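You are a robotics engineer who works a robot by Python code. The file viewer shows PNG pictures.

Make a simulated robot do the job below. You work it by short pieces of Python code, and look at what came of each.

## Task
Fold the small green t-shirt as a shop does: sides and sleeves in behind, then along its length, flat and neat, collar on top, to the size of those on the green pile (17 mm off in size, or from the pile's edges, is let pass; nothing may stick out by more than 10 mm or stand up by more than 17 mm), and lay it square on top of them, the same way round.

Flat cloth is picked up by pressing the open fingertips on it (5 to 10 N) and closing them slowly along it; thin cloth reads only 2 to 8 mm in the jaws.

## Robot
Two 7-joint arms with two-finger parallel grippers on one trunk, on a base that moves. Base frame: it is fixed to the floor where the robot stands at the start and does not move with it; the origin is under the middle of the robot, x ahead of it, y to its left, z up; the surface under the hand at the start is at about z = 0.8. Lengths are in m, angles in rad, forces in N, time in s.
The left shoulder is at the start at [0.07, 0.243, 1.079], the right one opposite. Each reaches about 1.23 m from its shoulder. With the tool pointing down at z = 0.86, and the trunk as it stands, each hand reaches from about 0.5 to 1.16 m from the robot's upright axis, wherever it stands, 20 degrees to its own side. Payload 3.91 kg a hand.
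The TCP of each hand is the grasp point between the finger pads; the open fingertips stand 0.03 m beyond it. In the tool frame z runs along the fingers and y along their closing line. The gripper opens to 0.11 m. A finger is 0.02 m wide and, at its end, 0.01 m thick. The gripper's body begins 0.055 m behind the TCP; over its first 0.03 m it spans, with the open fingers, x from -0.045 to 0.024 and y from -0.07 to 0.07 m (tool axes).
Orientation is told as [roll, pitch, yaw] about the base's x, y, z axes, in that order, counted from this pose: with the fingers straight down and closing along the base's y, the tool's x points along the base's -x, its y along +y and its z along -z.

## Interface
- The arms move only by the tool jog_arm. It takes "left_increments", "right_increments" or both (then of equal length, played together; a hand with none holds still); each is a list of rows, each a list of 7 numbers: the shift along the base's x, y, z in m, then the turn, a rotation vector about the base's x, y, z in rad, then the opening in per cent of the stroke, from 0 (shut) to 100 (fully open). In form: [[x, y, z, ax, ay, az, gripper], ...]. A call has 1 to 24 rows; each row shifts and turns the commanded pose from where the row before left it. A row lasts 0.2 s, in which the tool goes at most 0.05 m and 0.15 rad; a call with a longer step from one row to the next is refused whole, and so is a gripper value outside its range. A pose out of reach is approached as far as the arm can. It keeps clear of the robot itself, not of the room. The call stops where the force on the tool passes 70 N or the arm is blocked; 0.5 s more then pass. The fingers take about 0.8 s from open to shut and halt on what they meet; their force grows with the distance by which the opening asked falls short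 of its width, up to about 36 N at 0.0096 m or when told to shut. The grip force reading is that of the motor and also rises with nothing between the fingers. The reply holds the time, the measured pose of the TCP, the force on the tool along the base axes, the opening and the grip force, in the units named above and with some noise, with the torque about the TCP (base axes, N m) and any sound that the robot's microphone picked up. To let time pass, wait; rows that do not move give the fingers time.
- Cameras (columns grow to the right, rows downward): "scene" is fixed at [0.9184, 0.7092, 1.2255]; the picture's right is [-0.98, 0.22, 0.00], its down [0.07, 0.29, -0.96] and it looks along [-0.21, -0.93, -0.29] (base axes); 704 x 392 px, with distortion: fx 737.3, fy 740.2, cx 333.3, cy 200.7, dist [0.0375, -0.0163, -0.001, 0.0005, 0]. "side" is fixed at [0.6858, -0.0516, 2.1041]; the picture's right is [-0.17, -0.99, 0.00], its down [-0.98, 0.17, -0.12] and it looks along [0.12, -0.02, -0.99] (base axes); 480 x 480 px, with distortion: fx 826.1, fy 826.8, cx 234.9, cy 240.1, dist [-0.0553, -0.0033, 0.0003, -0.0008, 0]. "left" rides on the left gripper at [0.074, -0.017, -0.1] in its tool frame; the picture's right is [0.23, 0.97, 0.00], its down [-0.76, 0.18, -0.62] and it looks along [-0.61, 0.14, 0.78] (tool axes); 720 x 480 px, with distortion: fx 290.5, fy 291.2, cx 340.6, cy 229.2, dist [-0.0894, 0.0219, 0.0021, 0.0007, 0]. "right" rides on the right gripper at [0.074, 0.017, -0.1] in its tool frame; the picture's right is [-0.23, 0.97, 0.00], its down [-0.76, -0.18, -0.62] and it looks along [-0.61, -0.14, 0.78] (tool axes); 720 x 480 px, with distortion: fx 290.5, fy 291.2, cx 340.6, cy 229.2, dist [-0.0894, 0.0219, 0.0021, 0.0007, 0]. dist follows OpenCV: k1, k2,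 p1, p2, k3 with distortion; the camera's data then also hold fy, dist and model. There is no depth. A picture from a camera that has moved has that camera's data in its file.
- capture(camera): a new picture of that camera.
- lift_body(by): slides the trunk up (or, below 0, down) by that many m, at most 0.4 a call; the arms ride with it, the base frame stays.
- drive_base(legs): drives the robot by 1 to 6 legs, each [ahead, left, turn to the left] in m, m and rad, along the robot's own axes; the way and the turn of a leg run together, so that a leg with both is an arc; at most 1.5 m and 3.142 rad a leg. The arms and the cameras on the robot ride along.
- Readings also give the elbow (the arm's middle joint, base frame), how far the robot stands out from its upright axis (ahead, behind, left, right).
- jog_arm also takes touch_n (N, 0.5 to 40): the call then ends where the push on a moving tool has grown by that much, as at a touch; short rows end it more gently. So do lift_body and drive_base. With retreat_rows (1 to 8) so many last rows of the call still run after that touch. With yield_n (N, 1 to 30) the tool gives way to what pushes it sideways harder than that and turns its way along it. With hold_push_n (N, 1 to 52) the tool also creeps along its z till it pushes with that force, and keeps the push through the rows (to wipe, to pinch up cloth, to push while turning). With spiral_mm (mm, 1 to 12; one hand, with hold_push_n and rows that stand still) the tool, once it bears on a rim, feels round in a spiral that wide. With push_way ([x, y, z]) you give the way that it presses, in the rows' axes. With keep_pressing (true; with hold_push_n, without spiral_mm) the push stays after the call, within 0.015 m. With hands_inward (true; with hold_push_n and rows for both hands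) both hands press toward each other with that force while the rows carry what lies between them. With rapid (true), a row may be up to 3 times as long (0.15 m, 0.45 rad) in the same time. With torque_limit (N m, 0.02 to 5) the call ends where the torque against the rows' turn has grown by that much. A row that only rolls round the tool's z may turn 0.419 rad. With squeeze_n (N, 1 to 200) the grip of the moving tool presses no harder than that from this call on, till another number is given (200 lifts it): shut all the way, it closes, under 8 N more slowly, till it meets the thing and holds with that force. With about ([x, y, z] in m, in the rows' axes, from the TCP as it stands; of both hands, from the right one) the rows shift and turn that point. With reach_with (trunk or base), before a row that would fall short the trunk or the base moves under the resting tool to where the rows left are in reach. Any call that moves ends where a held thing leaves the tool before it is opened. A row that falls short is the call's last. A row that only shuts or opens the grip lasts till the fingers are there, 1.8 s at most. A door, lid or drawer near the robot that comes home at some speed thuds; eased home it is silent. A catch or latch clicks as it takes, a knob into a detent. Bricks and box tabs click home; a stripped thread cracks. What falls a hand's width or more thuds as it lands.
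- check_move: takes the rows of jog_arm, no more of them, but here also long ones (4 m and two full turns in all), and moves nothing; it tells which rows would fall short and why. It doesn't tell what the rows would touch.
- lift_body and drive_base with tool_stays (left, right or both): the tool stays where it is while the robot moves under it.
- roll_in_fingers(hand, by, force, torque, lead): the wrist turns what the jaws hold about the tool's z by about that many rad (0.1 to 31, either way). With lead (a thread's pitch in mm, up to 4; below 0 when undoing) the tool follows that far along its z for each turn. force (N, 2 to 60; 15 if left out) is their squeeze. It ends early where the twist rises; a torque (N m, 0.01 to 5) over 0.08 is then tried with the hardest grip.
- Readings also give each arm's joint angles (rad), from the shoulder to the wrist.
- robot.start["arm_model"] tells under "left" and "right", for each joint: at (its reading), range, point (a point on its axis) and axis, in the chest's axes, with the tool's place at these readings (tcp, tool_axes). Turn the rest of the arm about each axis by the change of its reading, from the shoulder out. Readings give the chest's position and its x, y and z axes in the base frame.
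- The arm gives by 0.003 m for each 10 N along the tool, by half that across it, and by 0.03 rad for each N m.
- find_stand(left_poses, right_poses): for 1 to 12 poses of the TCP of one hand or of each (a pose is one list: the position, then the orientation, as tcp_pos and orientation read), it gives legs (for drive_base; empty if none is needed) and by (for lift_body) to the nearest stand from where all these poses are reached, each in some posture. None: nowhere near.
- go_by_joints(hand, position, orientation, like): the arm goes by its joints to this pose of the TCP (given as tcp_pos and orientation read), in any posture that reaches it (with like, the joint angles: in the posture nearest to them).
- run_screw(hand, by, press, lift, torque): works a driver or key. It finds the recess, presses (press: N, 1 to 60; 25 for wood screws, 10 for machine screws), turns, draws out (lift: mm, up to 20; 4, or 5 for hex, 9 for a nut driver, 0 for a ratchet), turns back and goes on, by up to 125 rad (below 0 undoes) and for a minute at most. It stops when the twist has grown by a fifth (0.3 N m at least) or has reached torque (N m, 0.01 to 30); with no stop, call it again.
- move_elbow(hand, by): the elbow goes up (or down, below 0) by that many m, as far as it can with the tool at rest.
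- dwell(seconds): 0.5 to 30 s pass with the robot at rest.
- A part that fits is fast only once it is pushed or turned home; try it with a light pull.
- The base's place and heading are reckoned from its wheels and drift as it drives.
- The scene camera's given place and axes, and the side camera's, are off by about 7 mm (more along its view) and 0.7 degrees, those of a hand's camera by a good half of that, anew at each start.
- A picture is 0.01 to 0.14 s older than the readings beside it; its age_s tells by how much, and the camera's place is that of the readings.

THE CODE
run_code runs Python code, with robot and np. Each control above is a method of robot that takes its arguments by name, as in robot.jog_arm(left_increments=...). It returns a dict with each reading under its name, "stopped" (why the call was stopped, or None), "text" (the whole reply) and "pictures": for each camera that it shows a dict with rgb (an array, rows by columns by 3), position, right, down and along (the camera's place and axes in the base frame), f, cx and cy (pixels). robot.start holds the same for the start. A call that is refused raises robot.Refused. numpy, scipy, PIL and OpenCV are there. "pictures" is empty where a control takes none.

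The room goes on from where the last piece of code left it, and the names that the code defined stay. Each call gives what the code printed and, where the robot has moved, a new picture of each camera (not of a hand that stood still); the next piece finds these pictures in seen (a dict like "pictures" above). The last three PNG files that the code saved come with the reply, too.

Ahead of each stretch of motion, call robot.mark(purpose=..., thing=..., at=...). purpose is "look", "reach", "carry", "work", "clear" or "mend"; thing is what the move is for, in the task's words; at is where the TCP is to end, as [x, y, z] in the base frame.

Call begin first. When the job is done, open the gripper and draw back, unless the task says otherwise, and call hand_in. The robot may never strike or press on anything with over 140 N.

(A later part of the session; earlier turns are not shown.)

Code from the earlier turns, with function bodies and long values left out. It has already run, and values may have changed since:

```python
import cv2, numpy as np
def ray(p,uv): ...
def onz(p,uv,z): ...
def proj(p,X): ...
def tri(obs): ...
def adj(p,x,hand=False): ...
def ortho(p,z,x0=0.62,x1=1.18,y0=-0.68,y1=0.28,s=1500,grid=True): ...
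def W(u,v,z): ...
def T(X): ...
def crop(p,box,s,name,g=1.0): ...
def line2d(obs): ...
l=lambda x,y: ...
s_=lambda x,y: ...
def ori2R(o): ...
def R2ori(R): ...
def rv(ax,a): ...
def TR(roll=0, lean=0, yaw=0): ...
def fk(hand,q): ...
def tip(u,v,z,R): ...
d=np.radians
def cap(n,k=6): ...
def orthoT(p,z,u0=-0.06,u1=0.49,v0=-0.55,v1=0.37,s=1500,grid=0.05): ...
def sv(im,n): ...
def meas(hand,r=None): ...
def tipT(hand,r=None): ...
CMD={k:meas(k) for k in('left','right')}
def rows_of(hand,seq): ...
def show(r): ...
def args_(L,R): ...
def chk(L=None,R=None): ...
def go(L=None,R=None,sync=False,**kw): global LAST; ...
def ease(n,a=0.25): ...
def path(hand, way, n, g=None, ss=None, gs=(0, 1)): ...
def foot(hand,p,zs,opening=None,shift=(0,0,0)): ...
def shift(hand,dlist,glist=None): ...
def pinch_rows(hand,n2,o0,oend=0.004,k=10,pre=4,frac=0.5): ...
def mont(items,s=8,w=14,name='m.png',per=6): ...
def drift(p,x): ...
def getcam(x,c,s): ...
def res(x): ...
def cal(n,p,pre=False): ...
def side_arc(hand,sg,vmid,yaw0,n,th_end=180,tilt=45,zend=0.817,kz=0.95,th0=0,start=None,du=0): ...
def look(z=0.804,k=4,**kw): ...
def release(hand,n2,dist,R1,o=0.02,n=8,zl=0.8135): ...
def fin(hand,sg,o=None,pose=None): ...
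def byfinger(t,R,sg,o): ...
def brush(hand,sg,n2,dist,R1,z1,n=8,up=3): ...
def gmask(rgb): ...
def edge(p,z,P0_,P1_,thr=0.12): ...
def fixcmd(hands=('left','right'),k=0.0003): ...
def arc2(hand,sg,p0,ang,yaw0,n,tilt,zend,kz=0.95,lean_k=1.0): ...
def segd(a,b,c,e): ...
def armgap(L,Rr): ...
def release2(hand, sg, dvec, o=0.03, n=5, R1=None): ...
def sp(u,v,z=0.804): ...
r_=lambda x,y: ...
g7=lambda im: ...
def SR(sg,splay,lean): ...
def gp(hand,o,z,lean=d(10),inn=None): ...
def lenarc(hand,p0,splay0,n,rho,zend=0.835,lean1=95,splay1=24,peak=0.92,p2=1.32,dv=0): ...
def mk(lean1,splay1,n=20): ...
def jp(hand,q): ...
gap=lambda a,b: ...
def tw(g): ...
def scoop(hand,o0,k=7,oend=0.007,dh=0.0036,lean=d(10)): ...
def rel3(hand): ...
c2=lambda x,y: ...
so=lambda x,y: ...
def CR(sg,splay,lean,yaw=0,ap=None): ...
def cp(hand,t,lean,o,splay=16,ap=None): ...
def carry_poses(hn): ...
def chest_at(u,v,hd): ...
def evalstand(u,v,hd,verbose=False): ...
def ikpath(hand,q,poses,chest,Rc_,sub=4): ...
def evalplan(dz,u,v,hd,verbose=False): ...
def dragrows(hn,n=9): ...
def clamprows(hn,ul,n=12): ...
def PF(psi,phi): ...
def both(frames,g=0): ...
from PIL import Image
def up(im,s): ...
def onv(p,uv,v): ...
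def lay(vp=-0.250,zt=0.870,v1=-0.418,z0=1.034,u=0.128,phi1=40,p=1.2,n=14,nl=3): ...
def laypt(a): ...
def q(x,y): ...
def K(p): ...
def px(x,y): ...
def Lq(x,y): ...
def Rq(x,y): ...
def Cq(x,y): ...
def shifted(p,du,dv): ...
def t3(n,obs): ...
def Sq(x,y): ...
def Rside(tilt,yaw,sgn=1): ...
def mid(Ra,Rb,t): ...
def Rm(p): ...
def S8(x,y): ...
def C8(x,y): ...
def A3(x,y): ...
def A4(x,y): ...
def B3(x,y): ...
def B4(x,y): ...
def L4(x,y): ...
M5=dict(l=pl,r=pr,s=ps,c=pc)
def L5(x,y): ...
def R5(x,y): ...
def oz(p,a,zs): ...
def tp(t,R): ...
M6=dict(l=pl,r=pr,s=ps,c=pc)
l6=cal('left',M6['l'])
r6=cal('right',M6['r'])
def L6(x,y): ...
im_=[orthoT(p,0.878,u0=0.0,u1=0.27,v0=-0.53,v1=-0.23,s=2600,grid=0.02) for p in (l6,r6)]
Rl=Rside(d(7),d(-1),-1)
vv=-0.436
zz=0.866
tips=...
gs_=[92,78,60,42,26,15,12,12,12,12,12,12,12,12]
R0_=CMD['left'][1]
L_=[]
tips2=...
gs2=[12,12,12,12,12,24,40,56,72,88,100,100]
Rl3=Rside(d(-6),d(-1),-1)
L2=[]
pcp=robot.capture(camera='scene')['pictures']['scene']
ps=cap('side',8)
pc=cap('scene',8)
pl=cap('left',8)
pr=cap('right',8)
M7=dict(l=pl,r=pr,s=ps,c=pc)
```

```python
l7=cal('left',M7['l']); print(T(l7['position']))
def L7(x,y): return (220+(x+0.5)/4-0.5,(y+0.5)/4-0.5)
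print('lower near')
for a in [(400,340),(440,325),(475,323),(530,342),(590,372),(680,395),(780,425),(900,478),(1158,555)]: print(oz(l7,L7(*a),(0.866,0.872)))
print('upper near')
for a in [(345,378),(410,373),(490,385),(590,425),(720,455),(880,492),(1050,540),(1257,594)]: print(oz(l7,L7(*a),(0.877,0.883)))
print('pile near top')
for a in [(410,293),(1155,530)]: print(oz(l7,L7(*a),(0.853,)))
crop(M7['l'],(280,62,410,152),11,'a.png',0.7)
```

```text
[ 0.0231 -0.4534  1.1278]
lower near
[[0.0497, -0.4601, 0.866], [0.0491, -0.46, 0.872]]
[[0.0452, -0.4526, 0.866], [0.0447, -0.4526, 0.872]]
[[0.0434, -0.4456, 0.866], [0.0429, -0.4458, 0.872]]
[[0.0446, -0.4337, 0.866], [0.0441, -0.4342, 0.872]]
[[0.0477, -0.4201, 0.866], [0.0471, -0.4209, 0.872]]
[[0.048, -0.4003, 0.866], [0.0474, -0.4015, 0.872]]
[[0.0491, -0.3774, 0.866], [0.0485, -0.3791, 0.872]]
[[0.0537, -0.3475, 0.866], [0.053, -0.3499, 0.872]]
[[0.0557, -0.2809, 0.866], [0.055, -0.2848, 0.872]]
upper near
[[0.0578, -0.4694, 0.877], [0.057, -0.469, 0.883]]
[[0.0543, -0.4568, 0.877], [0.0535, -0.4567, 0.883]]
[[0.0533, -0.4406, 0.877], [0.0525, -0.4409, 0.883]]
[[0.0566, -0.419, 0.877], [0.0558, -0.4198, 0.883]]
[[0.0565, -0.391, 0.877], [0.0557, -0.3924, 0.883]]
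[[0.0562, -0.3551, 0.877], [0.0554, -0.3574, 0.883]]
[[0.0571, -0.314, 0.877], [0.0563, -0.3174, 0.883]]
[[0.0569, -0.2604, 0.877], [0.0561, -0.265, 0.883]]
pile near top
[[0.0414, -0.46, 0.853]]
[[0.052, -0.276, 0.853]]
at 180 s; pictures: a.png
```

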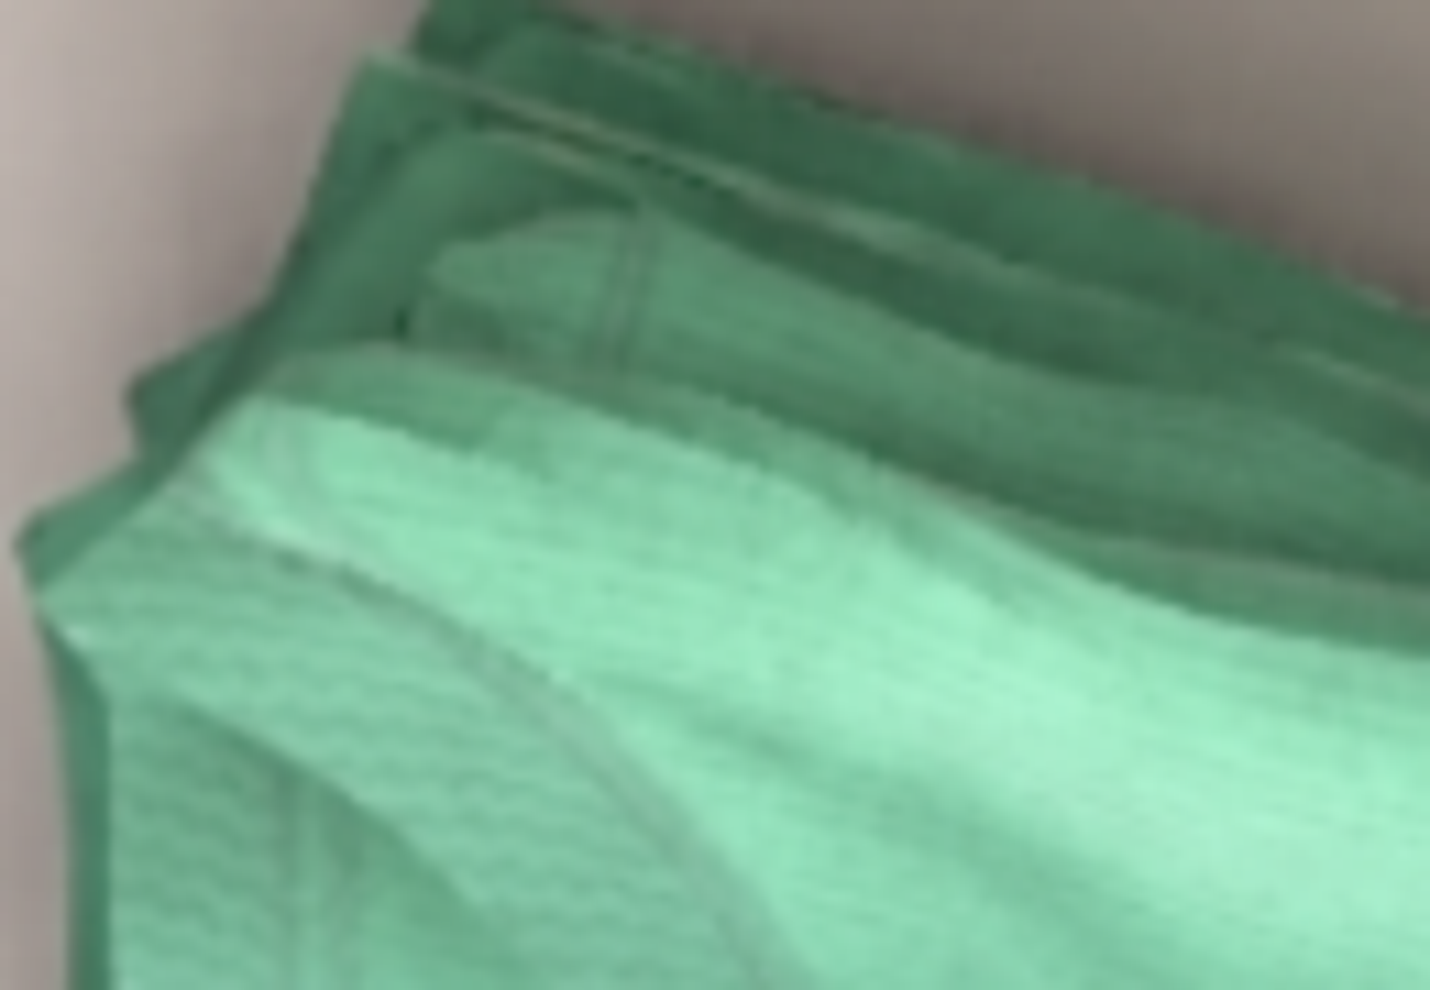

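```python
r7=cal('right',M7['r']); s7=shifted(cal('side',M6['s']),-0.004,0.004); s5=shifted(cal('side',M5['s']),-0.004,0.004)
crop(M7['r'],(200,120,290,190),14,'a.png',1.0)
crop(M7['l'],(465,100,555,170),14,'b.png',0.7)
crop(M5['s'],(390,95,460,210),11,'c.png',1.0)
def onu(p,uv,u):
    a=T(np.array(onz(p,uv,0.8)).reshape(3)); b=T(np.array(onz(p,uv,0.9)).reshape(3))
    return (a+(u-a[0])/(b[0]-a[0])*(b-a)).round(4)
for n,a,z in [('pk far fold',(155,537),0.877),('pile2 far fold',(238,482),0.832),('pile3 far fold',(293,435),0.811)]:
    print(n,oz(r7,R5(*a),(z,)))
```

```text
pk far fold [[0.2285, -0.2729, 0.877]]
pile2 far fold [[0.2167, -0.2732, 0.832]]
pile3 far fold [[0.2161, -0.2831, 0.811]]
at 180 s; pictures: a.png, b.png, c.png
```

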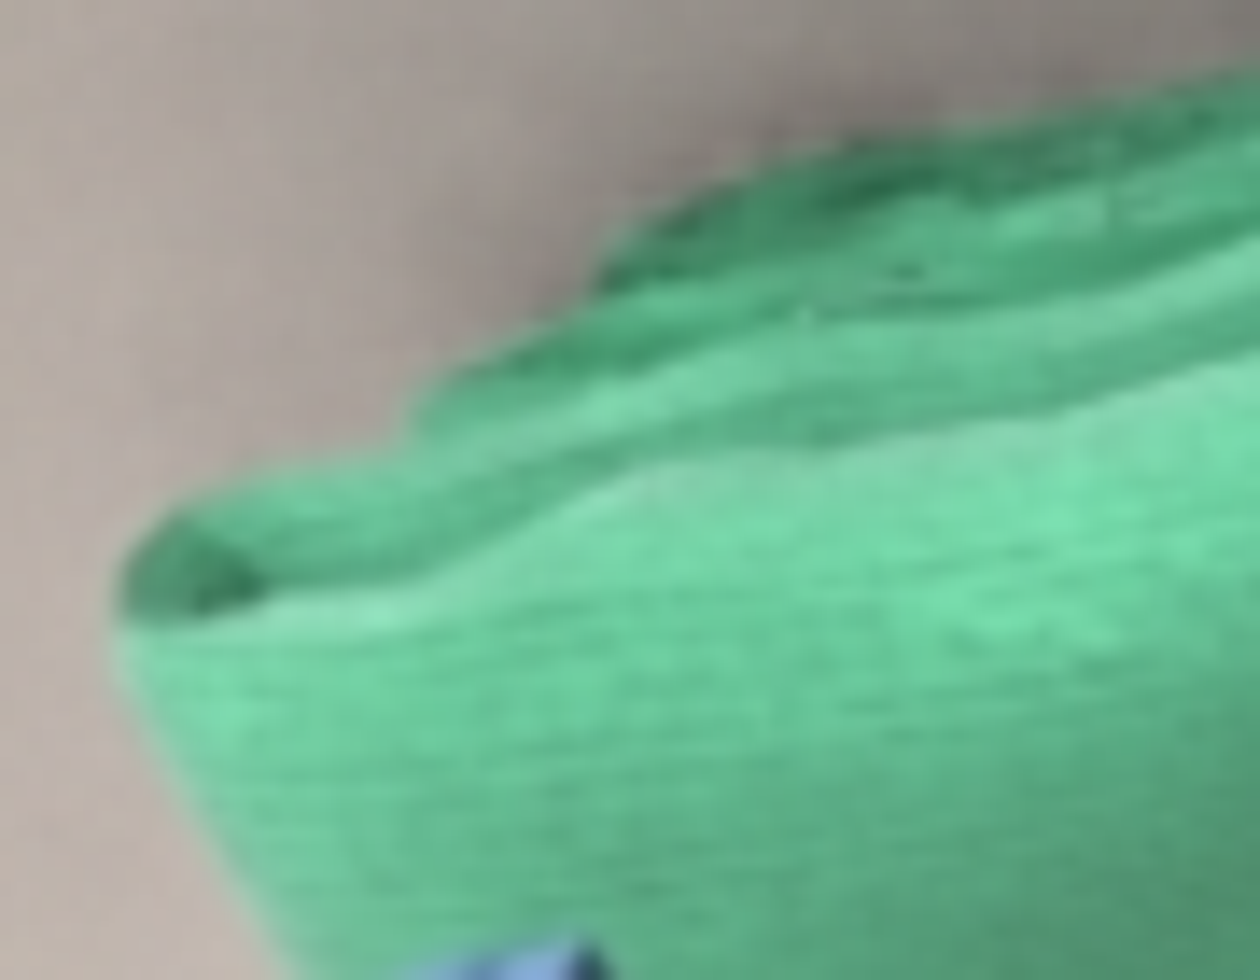

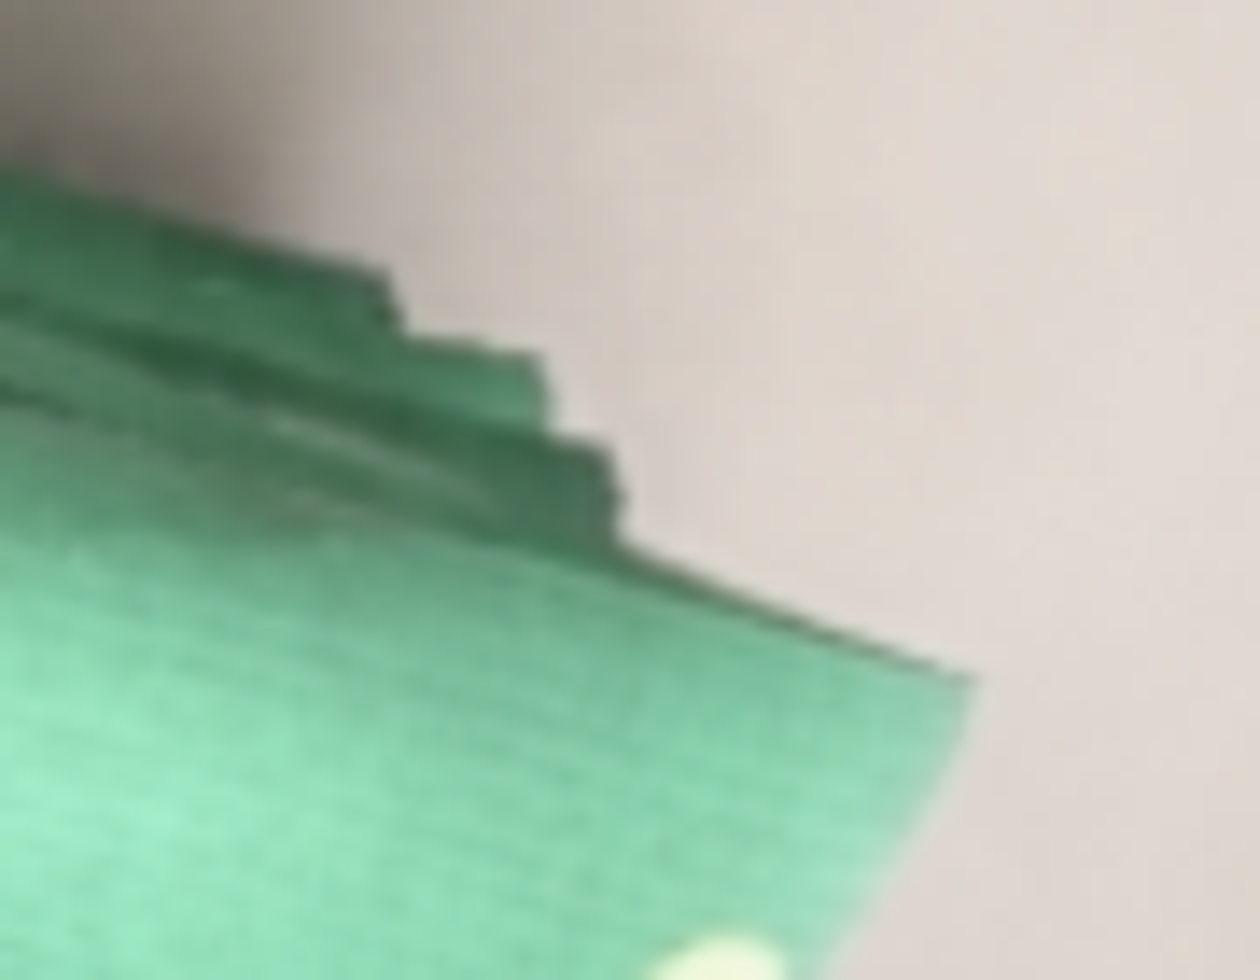

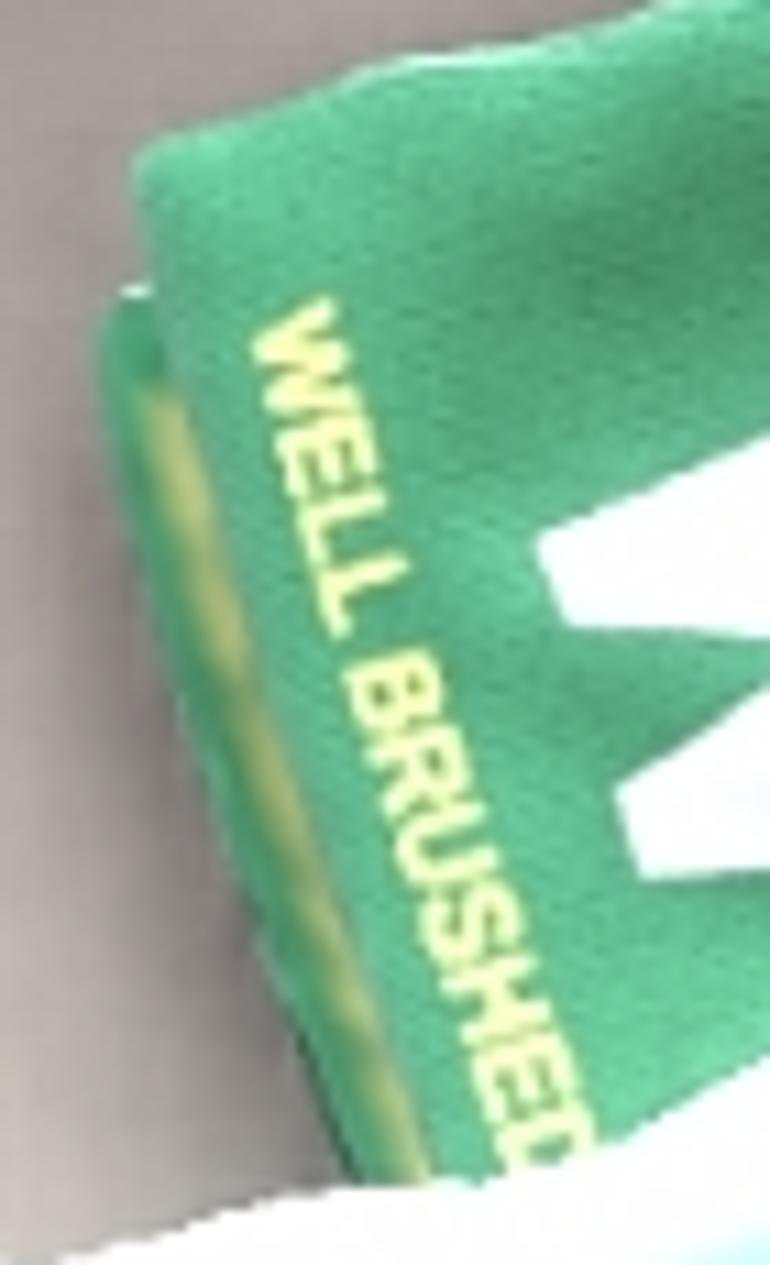

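```python
L_=path('left',[(np.array([0.0,-0.36,1.08]),Rside(d(3),0,-1))],9,g=100)
R_=path('right',[(np.array([0.235,-0.47,1.08]),CMD['right'][1])],9,g=100)
chk(L_,R_); armgap(L_,R_)
robot.mark(purpose='clear',thing='folded green t-shirt on the green pile',at=[float(x) for x in L_[-1][0]])
r=go(L_,R_)
ps=cap('side',6); pc=cap('scene',6); pl=cap('left',6); pr=cap('right',6)
crop(pc,(105,155,255,275),8,'a.png',1.0)
crop(pl,(200,20,520,260),4,'b.png',0.85)
crop(pr,(170,20,490,260),4,'c.png',1.0)
```

```text
left_increments 9 max step 0.0204 0.022
right_increments 9 max step 0.0187 0.0
every row is in reach
left margin [0.6  0.6  0.59 0.55 0.5  0.46 0.42 0.39 0.38] [ 1.89  0.56 -1.76  2.13  1.74 -1.42  1.53]
right margin [0.39 0.43 0.45 0.46 0.47 0.46 0.46 0.46 0.46] [ 1.8   0.57 -1.76  1.57  1.84 -1.55 -2.1 ]
gap [0.117 0.134 0.157 0.181 0.205 0.226 0.244 0.257 0.263]
left tip [ 0.0003 -0.3603  1.0803] ori [-0.005, -0.052, 0.189] F [0.0, 0.1, -0.3] open 0.1096 grip 0.0 q [1.888, 0.565, -1.735, 2.152, 1.738, -1.428, 1.541]
right tip [ 0.2352 -0.4697  1.0797] ori [-0.005, -0.089, -3.004] F [-0.1, 0.1, 0.2] open 0.1082 grip 0.1 q [1.529, 0.571, -1.351, 1.588, 1.611, -1.801, -2.049]
stopped: None t 182.5 base [0.1915, -0.6036, 0.206]
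["left joints allow a turn about the tool's z of: [4.538, -1.92]", "right joints allow a turn about the tool's z of: [5.061, -0.873]"]
at 183 s; pictures: scene, right, left, side, a.png, b.png, c.png
```

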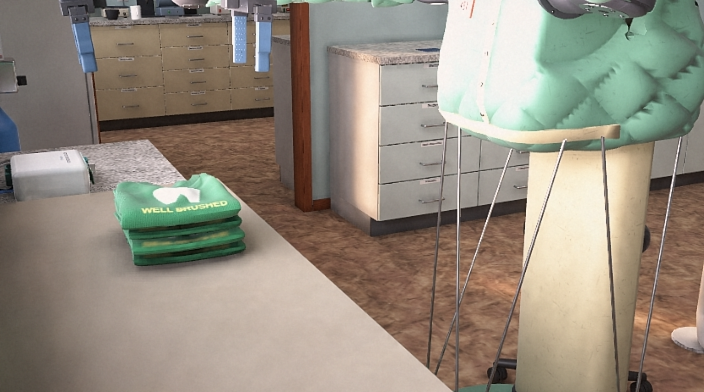

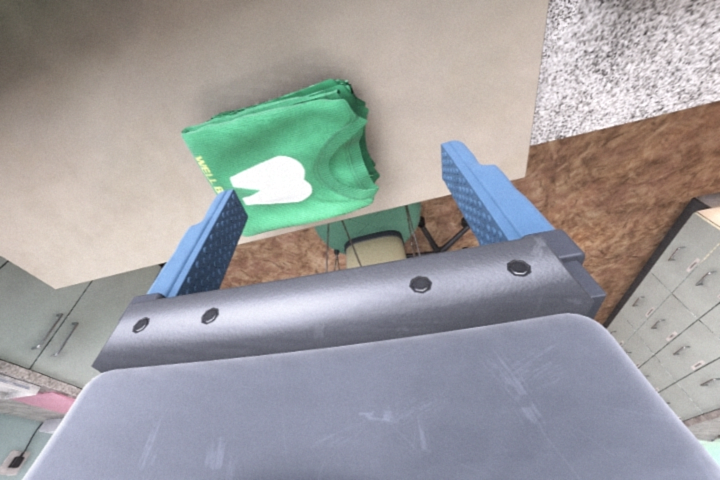

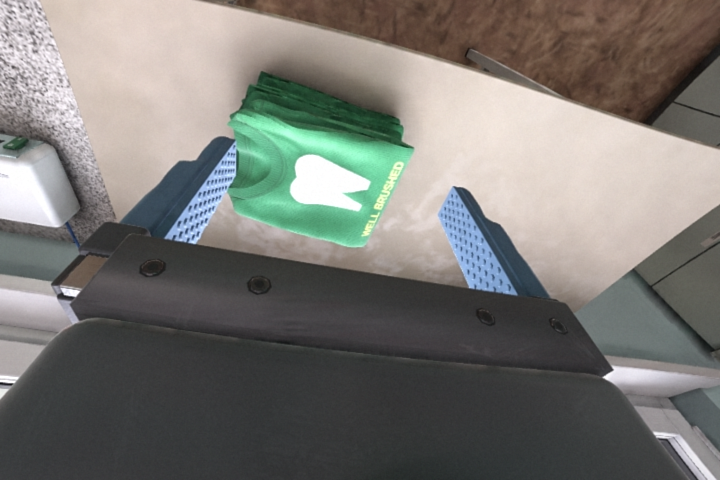

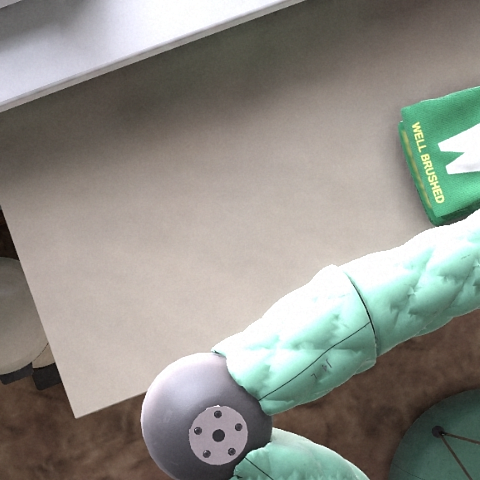

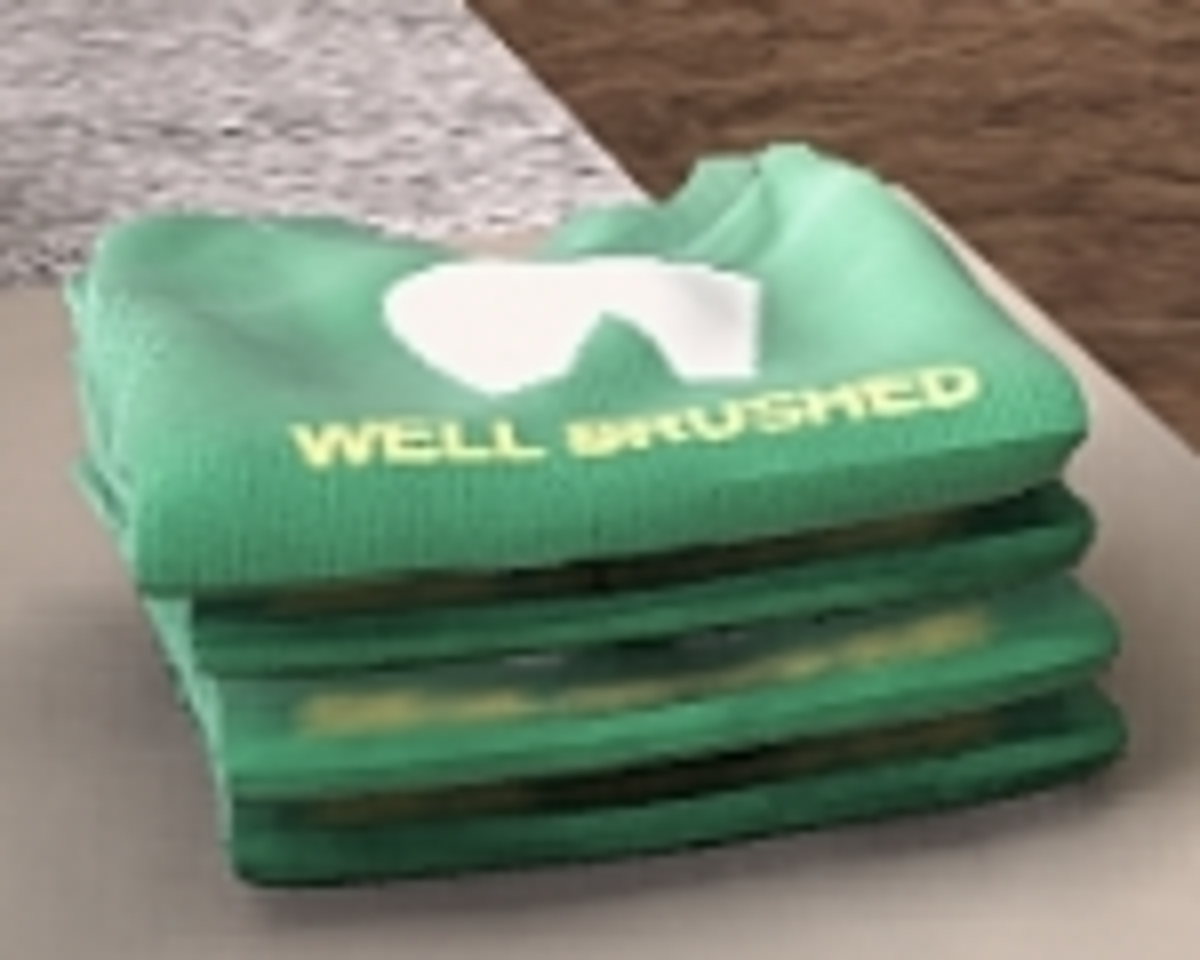

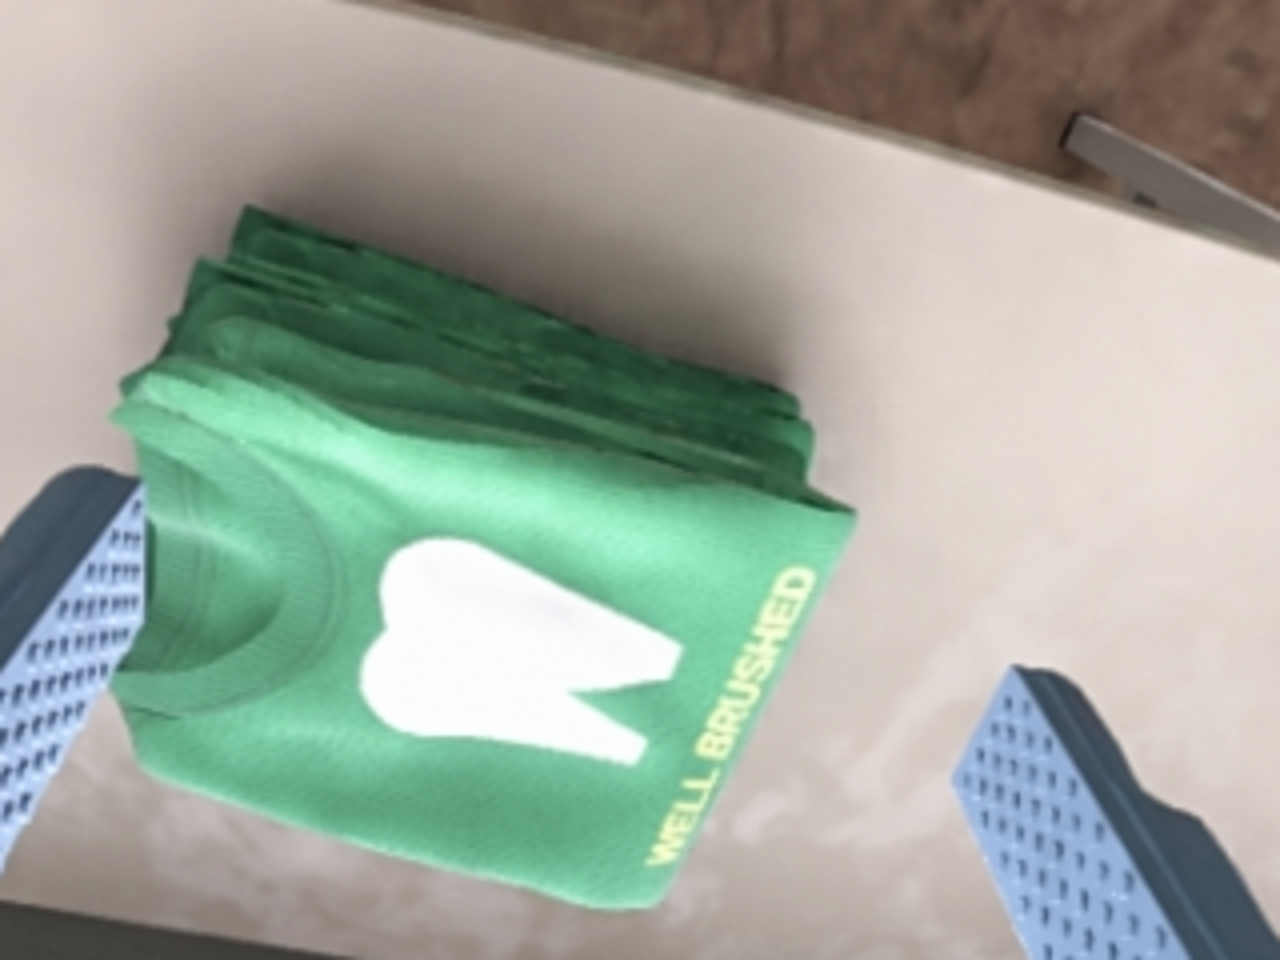

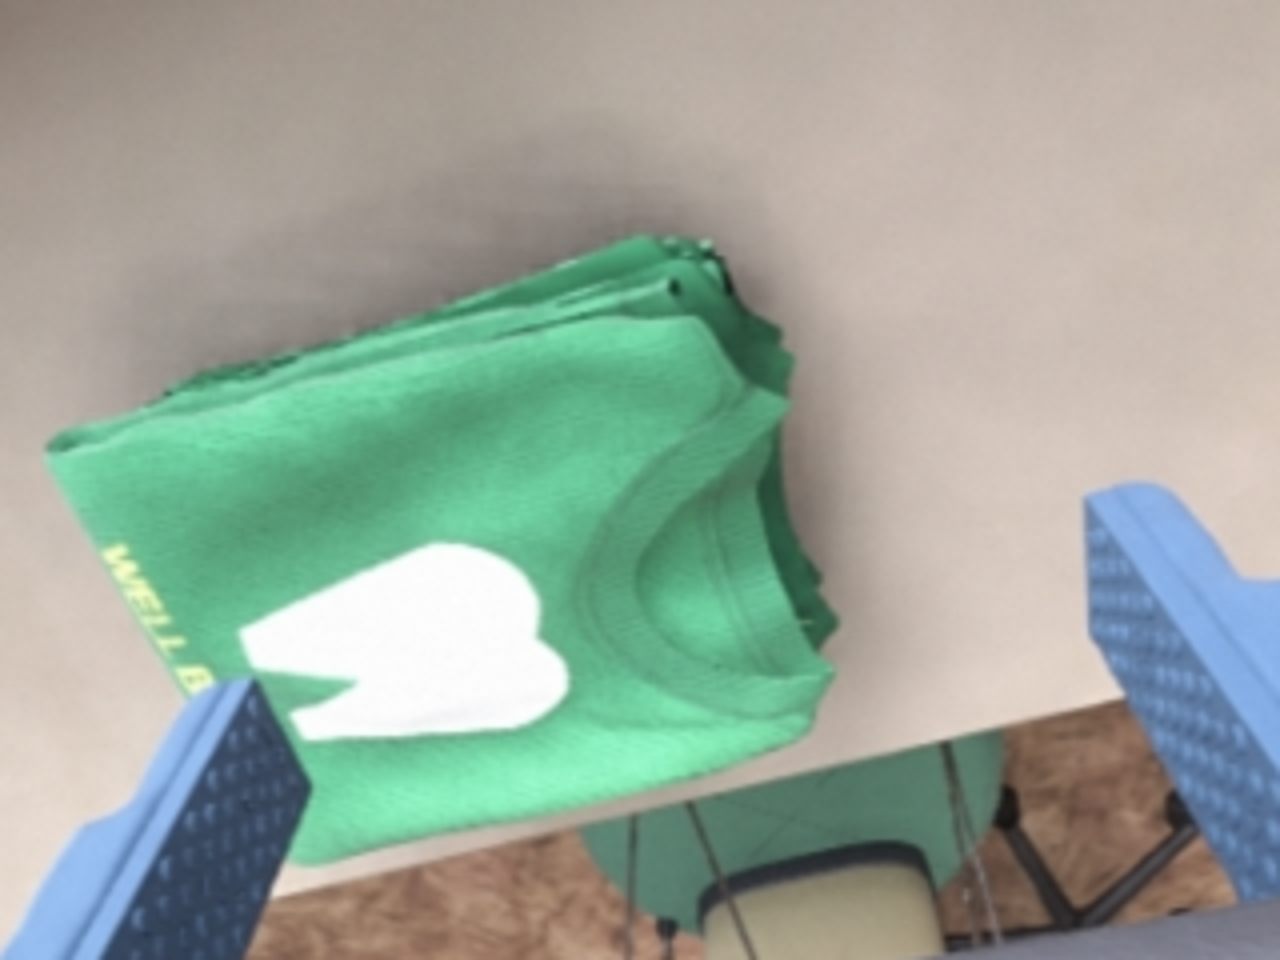

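Request:
hand_in()

```text
Handed in.
```

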